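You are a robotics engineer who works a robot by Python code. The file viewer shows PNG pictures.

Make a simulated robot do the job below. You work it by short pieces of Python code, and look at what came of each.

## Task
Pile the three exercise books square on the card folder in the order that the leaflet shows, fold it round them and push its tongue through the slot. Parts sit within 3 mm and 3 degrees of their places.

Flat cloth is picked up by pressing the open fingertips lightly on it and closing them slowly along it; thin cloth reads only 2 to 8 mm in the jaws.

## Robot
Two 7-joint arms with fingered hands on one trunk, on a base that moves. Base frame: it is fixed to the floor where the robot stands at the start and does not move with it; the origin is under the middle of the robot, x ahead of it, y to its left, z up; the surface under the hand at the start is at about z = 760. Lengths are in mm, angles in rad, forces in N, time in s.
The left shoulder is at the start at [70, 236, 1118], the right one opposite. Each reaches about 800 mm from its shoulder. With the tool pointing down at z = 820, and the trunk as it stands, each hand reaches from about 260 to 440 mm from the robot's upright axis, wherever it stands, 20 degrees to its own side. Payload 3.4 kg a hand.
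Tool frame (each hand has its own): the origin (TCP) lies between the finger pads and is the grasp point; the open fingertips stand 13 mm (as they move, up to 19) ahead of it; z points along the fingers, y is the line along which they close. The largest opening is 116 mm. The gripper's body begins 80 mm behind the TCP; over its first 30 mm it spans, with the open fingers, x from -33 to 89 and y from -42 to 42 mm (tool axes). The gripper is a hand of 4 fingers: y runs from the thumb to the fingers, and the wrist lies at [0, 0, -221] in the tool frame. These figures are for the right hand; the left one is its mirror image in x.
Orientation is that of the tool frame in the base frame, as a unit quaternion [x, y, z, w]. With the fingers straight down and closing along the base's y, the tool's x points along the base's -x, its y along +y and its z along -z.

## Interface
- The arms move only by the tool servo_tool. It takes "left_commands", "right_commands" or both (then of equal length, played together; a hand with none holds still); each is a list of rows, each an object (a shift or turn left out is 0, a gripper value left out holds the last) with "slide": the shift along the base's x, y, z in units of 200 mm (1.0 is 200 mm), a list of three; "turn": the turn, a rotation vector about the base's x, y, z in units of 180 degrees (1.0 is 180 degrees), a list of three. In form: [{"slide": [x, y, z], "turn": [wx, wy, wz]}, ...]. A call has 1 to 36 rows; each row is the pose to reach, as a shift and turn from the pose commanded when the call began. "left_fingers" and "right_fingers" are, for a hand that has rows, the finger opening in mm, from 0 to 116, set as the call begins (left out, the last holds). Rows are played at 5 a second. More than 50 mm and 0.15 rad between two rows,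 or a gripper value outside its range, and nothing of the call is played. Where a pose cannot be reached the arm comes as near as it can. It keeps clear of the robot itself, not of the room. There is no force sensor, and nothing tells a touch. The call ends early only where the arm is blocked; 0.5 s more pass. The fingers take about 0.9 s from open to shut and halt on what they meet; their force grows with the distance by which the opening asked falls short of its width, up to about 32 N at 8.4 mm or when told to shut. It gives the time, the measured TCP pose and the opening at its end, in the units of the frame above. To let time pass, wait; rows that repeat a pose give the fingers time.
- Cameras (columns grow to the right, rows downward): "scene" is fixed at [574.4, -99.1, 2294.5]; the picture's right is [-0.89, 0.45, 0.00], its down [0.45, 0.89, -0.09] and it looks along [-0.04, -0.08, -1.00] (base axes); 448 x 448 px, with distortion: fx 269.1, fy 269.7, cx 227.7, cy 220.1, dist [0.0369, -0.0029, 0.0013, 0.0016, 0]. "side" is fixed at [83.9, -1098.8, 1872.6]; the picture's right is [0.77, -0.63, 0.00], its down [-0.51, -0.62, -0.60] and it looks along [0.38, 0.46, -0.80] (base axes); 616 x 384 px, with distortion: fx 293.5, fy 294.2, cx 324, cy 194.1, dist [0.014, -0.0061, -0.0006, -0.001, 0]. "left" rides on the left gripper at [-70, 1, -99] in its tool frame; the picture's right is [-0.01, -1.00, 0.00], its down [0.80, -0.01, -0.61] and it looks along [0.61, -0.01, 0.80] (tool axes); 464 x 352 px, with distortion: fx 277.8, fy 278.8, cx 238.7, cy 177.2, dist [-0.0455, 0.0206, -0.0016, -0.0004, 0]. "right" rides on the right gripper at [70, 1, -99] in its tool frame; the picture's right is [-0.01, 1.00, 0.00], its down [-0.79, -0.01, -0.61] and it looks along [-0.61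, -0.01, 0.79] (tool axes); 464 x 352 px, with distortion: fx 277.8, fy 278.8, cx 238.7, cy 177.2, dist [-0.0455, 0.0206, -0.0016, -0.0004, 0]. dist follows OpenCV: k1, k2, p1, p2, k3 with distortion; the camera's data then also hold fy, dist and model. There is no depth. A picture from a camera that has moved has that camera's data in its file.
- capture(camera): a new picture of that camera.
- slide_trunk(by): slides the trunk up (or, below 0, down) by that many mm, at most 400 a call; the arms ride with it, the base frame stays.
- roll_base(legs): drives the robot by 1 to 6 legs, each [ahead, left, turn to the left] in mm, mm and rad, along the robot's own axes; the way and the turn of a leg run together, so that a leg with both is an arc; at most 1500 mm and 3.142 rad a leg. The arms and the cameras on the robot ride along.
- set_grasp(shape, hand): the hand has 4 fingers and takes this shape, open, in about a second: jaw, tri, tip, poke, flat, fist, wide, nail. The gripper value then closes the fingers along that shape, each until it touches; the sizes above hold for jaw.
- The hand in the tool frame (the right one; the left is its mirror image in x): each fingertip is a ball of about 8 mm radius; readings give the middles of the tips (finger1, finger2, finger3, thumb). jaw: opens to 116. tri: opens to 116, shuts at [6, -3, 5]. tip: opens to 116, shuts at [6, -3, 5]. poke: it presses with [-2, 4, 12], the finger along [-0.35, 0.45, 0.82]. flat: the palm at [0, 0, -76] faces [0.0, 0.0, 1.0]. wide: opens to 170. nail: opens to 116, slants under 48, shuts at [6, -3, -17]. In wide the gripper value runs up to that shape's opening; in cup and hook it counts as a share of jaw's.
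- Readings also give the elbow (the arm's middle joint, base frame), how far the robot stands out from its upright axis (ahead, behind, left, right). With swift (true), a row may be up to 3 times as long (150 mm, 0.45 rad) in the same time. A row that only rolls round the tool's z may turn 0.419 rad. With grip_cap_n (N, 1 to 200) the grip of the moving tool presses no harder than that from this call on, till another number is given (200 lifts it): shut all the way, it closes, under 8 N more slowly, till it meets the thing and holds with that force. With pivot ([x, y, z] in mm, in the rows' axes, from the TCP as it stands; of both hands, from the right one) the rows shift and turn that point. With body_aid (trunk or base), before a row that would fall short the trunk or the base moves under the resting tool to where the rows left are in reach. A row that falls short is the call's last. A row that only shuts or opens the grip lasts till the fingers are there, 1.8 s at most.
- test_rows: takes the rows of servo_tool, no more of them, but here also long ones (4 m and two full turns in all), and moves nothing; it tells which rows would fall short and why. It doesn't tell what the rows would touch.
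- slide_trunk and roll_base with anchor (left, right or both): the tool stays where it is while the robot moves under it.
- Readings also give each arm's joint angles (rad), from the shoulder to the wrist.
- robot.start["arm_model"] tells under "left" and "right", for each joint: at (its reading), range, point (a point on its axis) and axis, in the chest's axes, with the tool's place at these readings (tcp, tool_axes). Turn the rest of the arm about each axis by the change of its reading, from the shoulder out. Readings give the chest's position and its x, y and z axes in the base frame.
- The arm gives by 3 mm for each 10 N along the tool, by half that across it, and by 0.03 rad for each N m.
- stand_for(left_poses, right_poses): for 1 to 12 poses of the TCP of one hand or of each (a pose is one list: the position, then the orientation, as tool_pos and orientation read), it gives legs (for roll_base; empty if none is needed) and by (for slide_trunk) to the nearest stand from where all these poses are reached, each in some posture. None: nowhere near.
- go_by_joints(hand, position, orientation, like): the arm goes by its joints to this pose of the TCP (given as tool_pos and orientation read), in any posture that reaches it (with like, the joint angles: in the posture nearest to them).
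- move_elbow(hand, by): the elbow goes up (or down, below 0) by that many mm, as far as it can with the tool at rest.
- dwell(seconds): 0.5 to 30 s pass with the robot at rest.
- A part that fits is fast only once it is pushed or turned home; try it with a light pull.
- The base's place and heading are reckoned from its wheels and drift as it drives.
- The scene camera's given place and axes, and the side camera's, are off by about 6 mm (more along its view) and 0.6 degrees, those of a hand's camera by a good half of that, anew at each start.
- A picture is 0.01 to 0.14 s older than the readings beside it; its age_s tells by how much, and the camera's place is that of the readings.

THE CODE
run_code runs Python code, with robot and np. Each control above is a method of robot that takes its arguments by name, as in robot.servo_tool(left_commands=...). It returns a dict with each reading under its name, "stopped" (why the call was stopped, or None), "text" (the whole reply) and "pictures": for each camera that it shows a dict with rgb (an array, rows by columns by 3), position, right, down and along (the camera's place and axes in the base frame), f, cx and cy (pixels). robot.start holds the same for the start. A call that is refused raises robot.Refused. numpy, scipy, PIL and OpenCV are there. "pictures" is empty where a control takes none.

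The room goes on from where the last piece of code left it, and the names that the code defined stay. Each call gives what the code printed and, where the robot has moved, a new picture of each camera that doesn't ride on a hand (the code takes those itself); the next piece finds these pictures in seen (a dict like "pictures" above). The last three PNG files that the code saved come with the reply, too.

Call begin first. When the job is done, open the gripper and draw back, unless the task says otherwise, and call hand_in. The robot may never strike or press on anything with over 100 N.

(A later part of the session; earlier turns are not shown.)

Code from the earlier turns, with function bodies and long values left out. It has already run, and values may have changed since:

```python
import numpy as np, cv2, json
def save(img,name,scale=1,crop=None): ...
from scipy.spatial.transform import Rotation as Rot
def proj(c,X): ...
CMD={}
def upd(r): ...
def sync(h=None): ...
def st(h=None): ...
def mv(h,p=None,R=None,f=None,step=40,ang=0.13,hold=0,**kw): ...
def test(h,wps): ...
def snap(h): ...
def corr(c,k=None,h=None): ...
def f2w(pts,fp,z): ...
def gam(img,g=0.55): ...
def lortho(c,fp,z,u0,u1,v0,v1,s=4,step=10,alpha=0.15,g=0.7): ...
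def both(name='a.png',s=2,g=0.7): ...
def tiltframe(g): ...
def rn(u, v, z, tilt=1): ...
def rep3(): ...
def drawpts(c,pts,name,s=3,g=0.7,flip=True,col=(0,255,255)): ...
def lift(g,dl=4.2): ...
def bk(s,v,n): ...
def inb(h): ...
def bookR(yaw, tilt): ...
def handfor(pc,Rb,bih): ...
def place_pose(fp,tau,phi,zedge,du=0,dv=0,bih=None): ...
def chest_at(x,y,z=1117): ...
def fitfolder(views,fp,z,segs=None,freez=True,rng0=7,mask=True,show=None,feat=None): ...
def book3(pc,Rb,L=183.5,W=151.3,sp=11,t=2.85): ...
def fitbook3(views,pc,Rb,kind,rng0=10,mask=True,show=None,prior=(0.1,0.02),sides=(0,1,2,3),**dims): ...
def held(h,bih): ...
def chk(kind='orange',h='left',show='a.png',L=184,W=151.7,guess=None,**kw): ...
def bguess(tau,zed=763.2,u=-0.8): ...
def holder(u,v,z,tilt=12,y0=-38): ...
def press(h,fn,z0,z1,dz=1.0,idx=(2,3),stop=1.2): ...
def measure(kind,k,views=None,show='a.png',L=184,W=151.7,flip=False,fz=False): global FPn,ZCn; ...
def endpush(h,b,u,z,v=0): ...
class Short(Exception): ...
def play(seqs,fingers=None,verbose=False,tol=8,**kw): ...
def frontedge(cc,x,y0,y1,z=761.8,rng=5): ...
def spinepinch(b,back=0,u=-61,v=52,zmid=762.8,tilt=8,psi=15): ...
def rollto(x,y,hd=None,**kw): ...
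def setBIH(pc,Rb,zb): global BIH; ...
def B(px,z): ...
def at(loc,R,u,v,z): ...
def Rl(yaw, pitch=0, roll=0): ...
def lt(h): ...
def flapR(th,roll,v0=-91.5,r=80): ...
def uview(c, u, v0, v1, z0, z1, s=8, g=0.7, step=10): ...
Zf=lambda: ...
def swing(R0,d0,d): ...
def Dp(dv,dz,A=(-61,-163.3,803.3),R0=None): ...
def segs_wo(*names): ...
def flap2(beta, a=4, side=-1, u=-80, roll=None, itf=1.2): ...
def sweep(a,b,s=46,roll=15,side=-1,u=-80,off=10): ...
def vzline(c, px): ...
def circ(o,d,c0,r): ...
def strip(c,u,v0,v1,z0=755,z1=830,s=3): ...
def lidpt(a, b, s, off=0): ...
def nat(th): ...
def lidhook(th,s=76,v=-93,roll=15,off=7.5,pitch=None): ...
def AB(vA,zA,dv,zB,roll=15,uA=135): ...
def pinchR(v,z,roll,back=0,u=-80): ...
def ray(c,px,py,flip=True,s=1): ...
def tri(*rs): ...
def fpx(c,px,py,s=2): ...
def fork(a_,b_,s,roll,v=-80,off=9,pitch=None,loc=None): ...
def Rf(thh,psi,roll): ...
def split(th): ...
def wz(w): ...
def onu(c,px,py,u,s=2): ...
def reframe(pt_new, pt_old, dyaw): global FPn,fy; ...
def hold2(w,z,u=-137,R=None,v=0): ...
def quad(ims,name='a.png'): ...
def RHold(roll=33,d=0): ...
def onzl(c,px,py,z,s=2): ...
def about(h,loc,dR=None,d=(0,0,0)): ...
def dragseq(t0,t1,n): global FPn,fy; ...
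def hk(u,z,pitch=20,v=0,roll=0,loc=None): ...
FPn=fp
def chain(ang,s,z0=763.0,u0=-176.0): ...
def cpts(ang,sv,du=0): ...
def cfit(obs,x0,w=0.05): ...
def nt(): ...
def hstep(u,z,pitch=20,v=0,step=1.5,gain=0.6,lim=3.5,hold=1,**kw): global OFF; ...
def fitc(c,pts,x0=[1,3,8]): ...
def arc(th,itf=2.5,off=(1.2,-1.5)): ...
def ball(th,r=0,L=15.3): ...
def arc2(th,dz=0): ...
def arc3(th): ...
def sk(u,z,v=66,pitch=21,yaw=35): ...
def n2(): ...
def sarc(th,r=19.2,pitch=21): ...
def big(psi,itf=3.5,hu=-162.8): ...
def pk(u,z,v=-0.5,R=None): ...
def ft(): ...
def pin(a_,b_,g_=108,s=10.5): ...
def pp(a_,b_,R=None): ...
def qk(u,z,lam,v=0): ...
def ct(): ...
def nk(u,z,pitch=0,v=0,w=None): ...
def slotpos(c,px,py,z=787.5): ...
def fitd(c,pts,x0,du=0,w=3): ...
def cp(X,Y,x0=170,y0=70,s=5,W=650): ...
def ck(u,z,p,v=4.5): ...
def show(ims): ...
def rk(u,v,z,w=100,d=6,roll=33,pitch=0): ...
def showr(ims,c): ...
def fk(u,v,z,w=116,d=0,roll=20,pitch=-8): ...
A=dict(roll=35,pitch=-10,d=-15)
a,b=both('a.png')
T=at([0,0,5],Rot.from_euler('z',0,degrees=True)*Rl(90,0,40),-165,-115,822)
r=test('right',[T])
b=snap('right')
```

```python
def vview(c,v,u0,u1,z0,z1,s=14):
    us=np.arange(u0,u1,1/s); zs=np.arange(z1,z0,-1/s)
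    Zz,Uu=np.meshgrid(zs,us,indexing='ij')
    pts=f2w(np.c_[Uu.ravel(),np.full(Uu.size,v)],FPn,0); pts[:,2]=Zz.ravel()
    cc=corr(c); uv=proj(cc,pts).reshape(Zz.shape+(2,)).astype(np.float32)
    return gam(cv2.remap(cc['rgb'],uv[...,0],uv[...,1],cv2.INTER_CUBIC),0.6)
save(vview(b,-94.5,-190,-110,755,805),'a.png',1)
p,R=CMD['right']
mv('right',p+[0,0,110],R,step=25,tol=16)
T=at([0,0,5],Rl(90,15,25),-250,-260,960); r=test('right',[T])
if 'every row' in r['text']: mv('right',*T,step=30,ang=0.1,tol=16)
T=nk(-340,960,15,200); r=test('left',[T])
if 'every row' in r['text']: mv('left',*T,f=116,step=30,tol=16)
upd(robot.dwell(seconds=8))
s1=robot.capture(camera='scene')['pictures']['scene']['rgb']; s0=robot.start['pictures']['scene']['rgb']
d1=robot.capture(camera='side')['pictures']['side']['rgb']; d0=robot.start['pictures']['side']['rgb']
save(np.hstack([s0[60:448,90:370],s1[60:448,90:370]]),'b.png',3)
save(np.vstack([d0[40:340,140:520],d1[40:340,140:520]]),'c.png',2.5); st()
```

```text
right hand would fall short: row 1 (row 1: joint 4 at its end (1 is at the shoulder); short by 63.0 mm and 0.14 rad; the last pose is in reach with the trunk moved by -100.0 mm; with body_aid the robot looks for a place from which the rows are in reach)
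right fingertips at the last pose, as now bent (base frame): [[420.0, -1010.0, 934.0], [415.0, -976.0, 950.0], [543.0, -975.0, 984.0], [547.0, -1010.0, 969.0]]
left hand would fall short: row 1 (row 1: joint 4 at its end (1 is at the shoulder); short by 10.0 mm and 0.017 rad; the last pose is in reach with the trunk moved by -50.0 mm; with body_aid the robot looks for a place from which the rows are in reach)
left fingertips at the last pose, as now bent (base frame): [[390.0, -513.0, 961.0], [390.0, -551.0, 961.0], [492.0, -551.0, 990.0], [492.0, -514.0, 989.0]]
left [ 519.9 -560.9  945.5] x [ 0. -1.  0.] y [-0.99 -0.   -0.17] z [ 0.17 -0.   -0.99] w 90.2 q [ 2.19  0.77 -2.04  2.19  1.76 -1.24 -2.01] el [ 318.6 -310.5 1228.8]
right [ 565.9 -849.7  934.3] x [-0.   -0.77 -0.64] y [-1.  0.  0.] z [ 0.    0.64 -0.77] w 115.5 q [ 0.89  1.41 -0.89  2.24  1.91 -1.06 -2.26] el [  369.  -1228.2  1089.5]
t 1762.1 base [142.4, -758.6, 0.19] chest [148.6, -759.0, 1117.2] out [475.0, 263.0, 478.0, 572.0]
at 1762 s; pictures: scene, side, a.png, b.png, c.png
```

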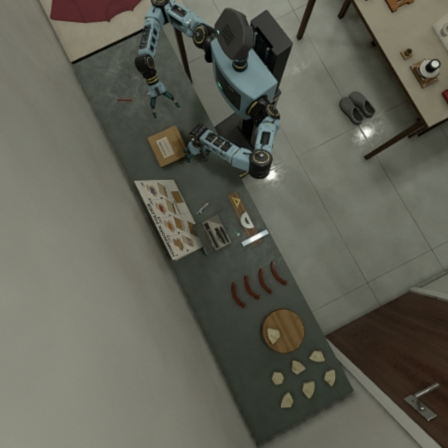

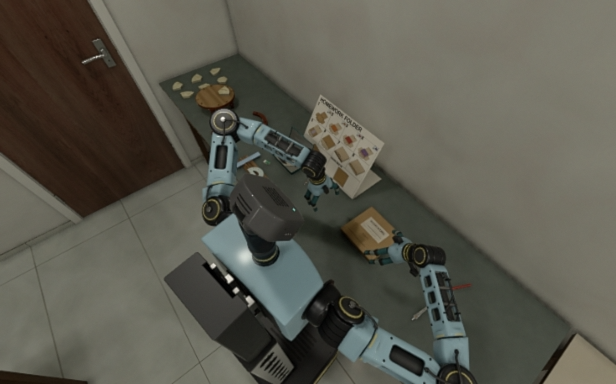

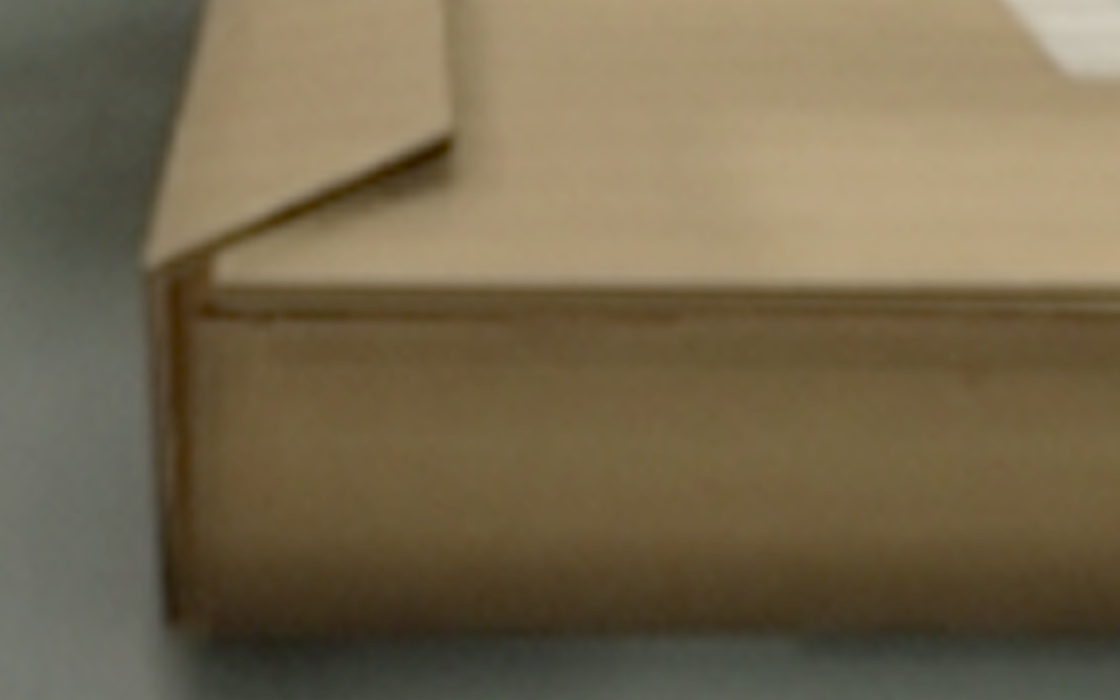

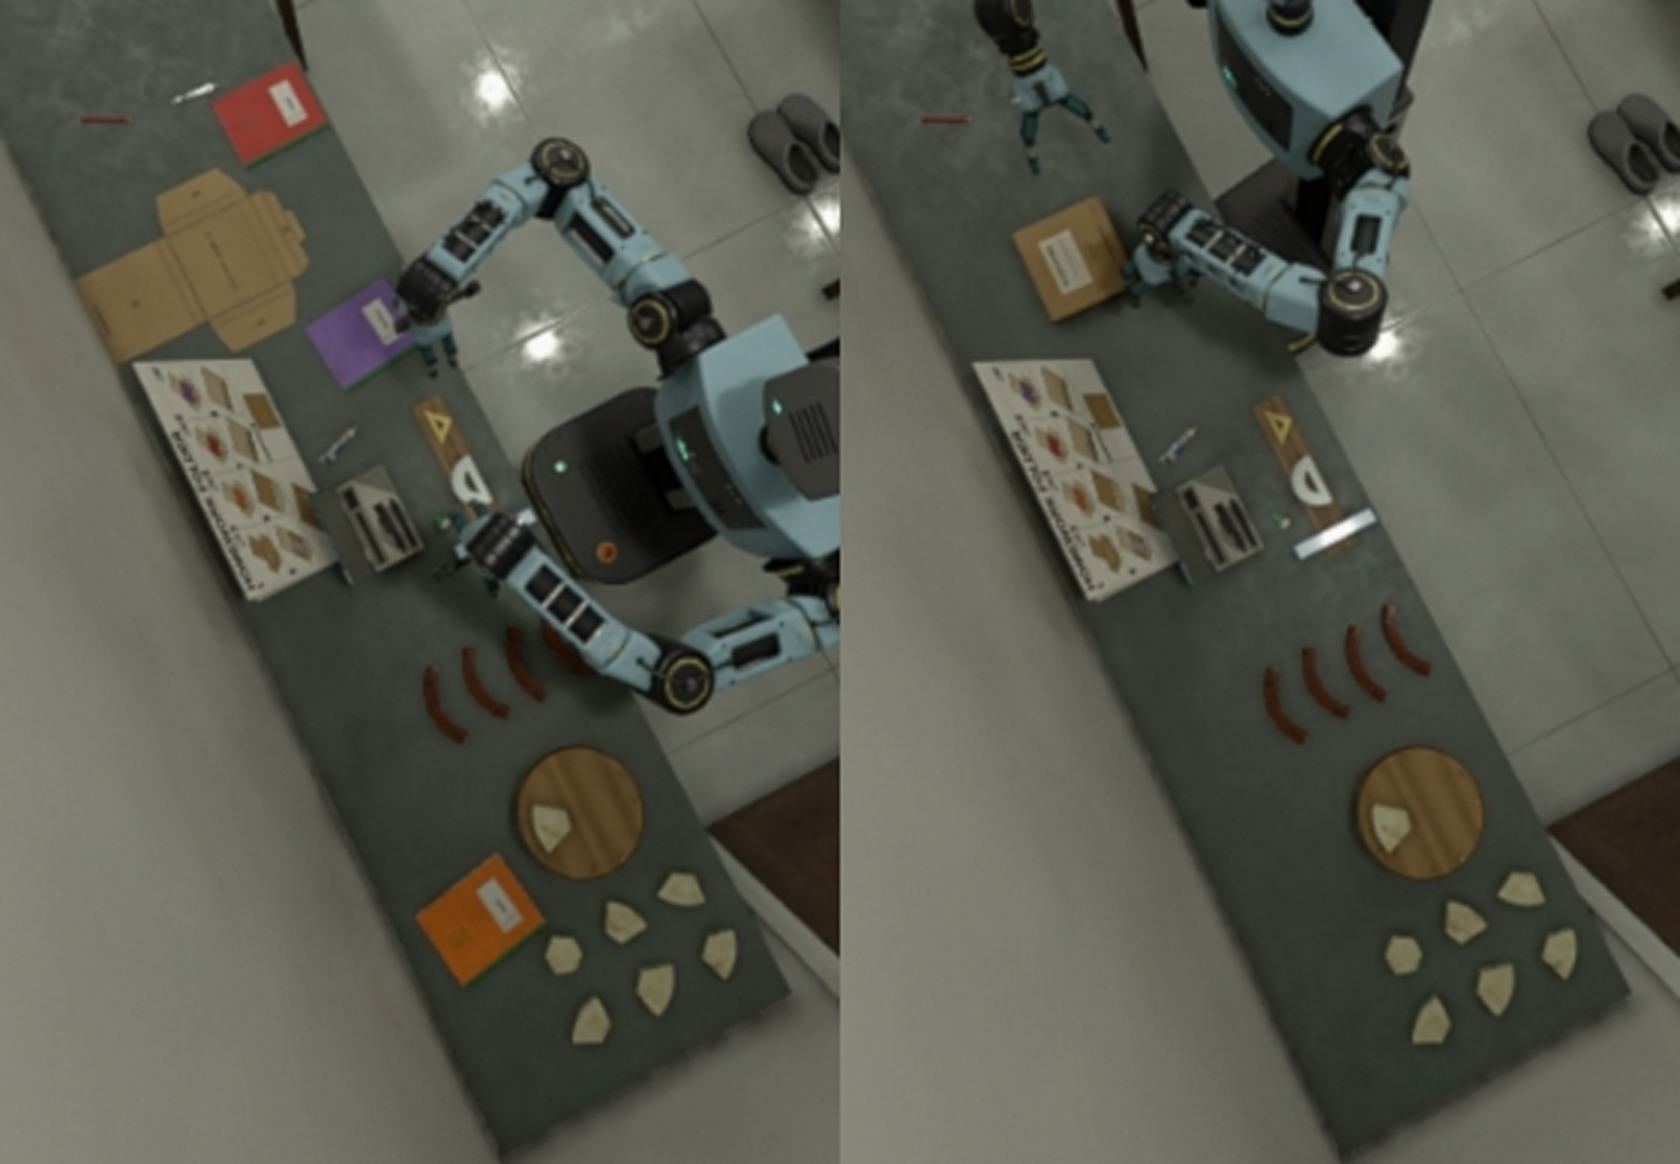

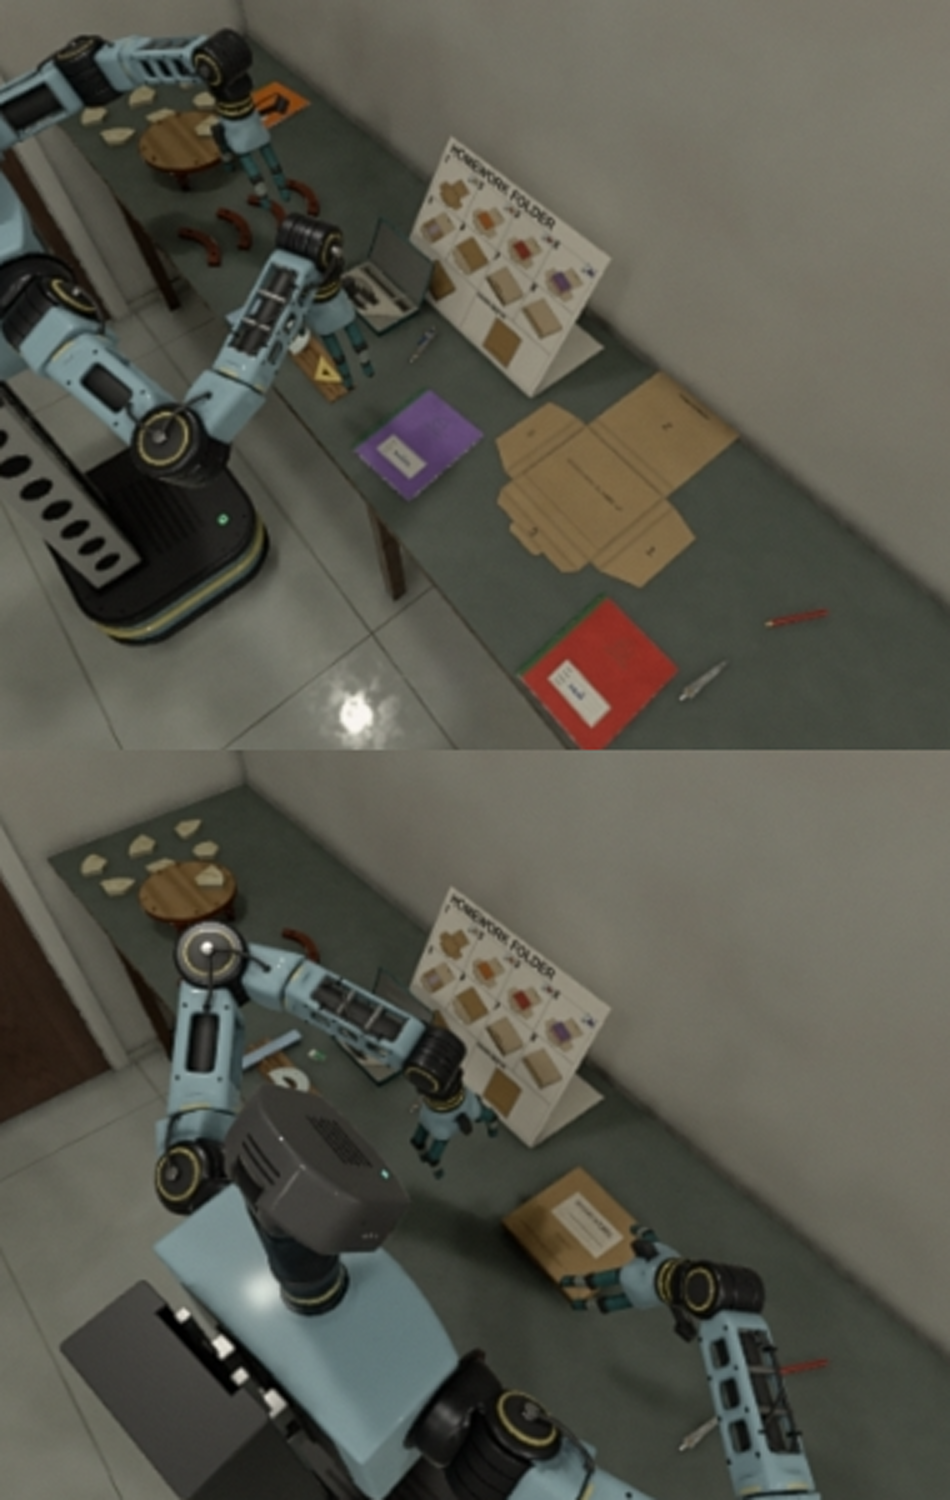

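```python
mv('left',None,None,f=116,hold=3,tol=16,grip_cap_n=200)
r=robot.roll_base(legs=[[-100,0,0]]); upd(r); print(r['stopped']); sync('left'); sync('right'); st()
a,b=both('a.png')
```

```text
None
left [ 422.3 -579.4  943.6] x [ 0. -1.  0.] y [-0.99 -0.   -0.17] z [ 0.17 -0.   -0.99] w 115.9 q [ 2.19  0.77 -2.04  2.19  1.76 -1.24 -2.01] el [ 218.7 -330.4 1230. ]
right [ 466.6 -868.3  934.6] x [-0.   -0.77 -0.64] y [-1.  0.  0.] z [ 0.    0.64 -0.77] w 115.5 q [ 0.89  1.41 -0.89  2.24  1.91 -1.06 -2.26] el [  269.6 -1248.4  1086.3]
t 1765.8 base [49.7, -777.8, 0.195] chest [49.7, -777.8, 1116.3] out [486.0, 263.0, 478.0, 572.0]
at 1766 s; pictures: scene, side, a.png
```

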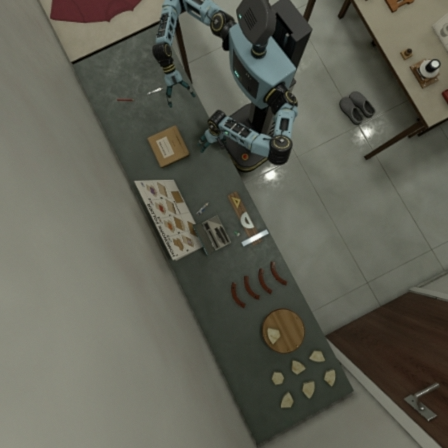

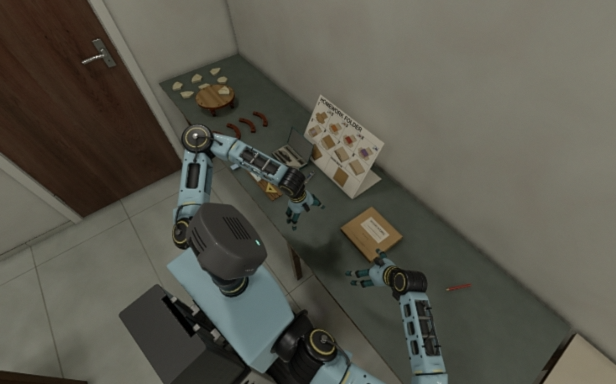

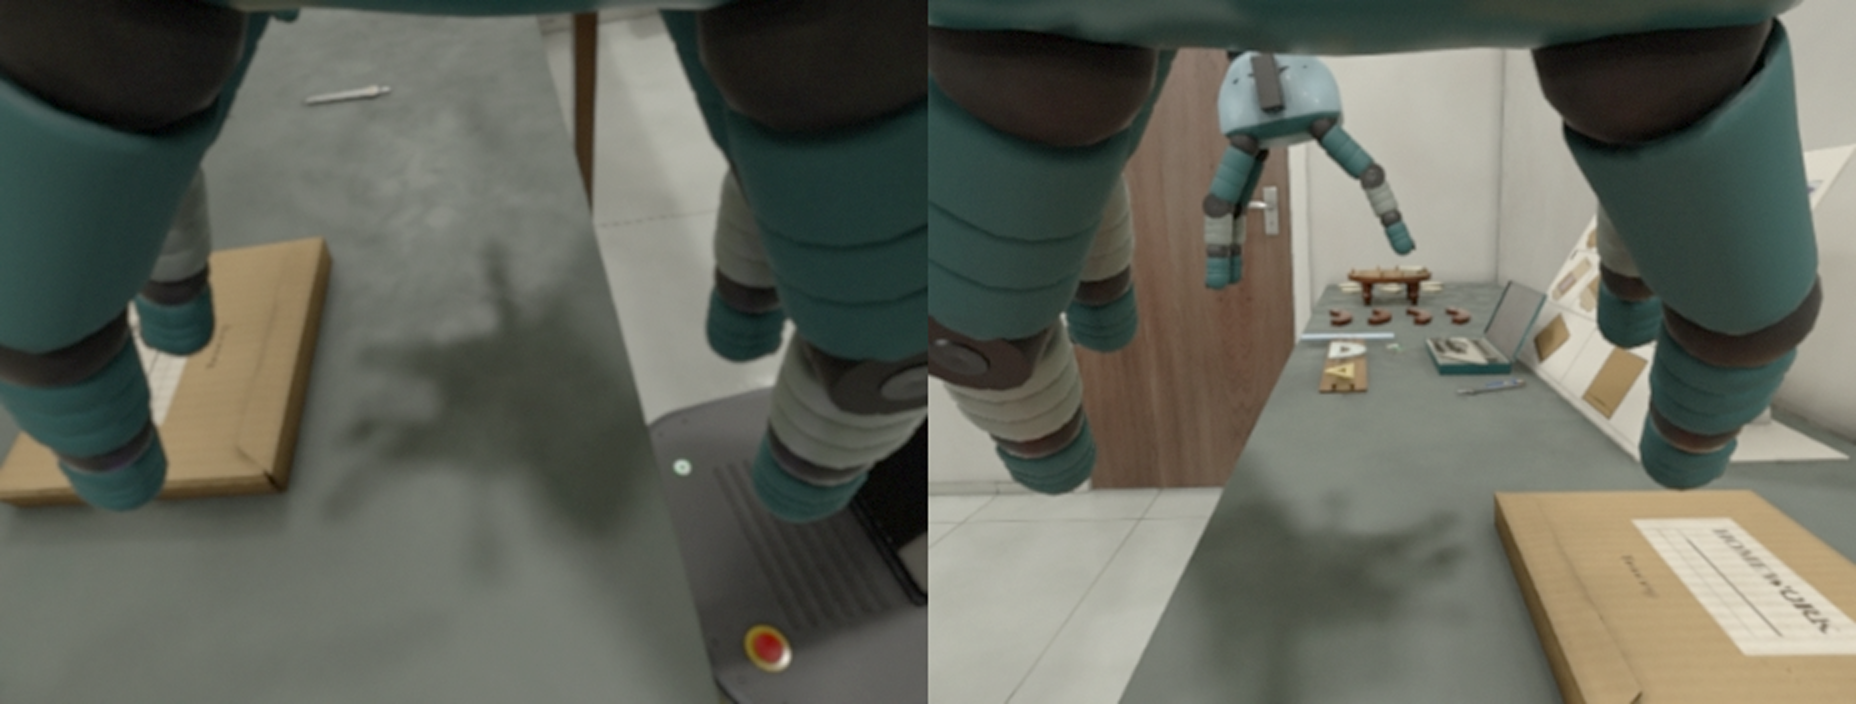

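Request:
hand_in()

```text
Handed in.
```

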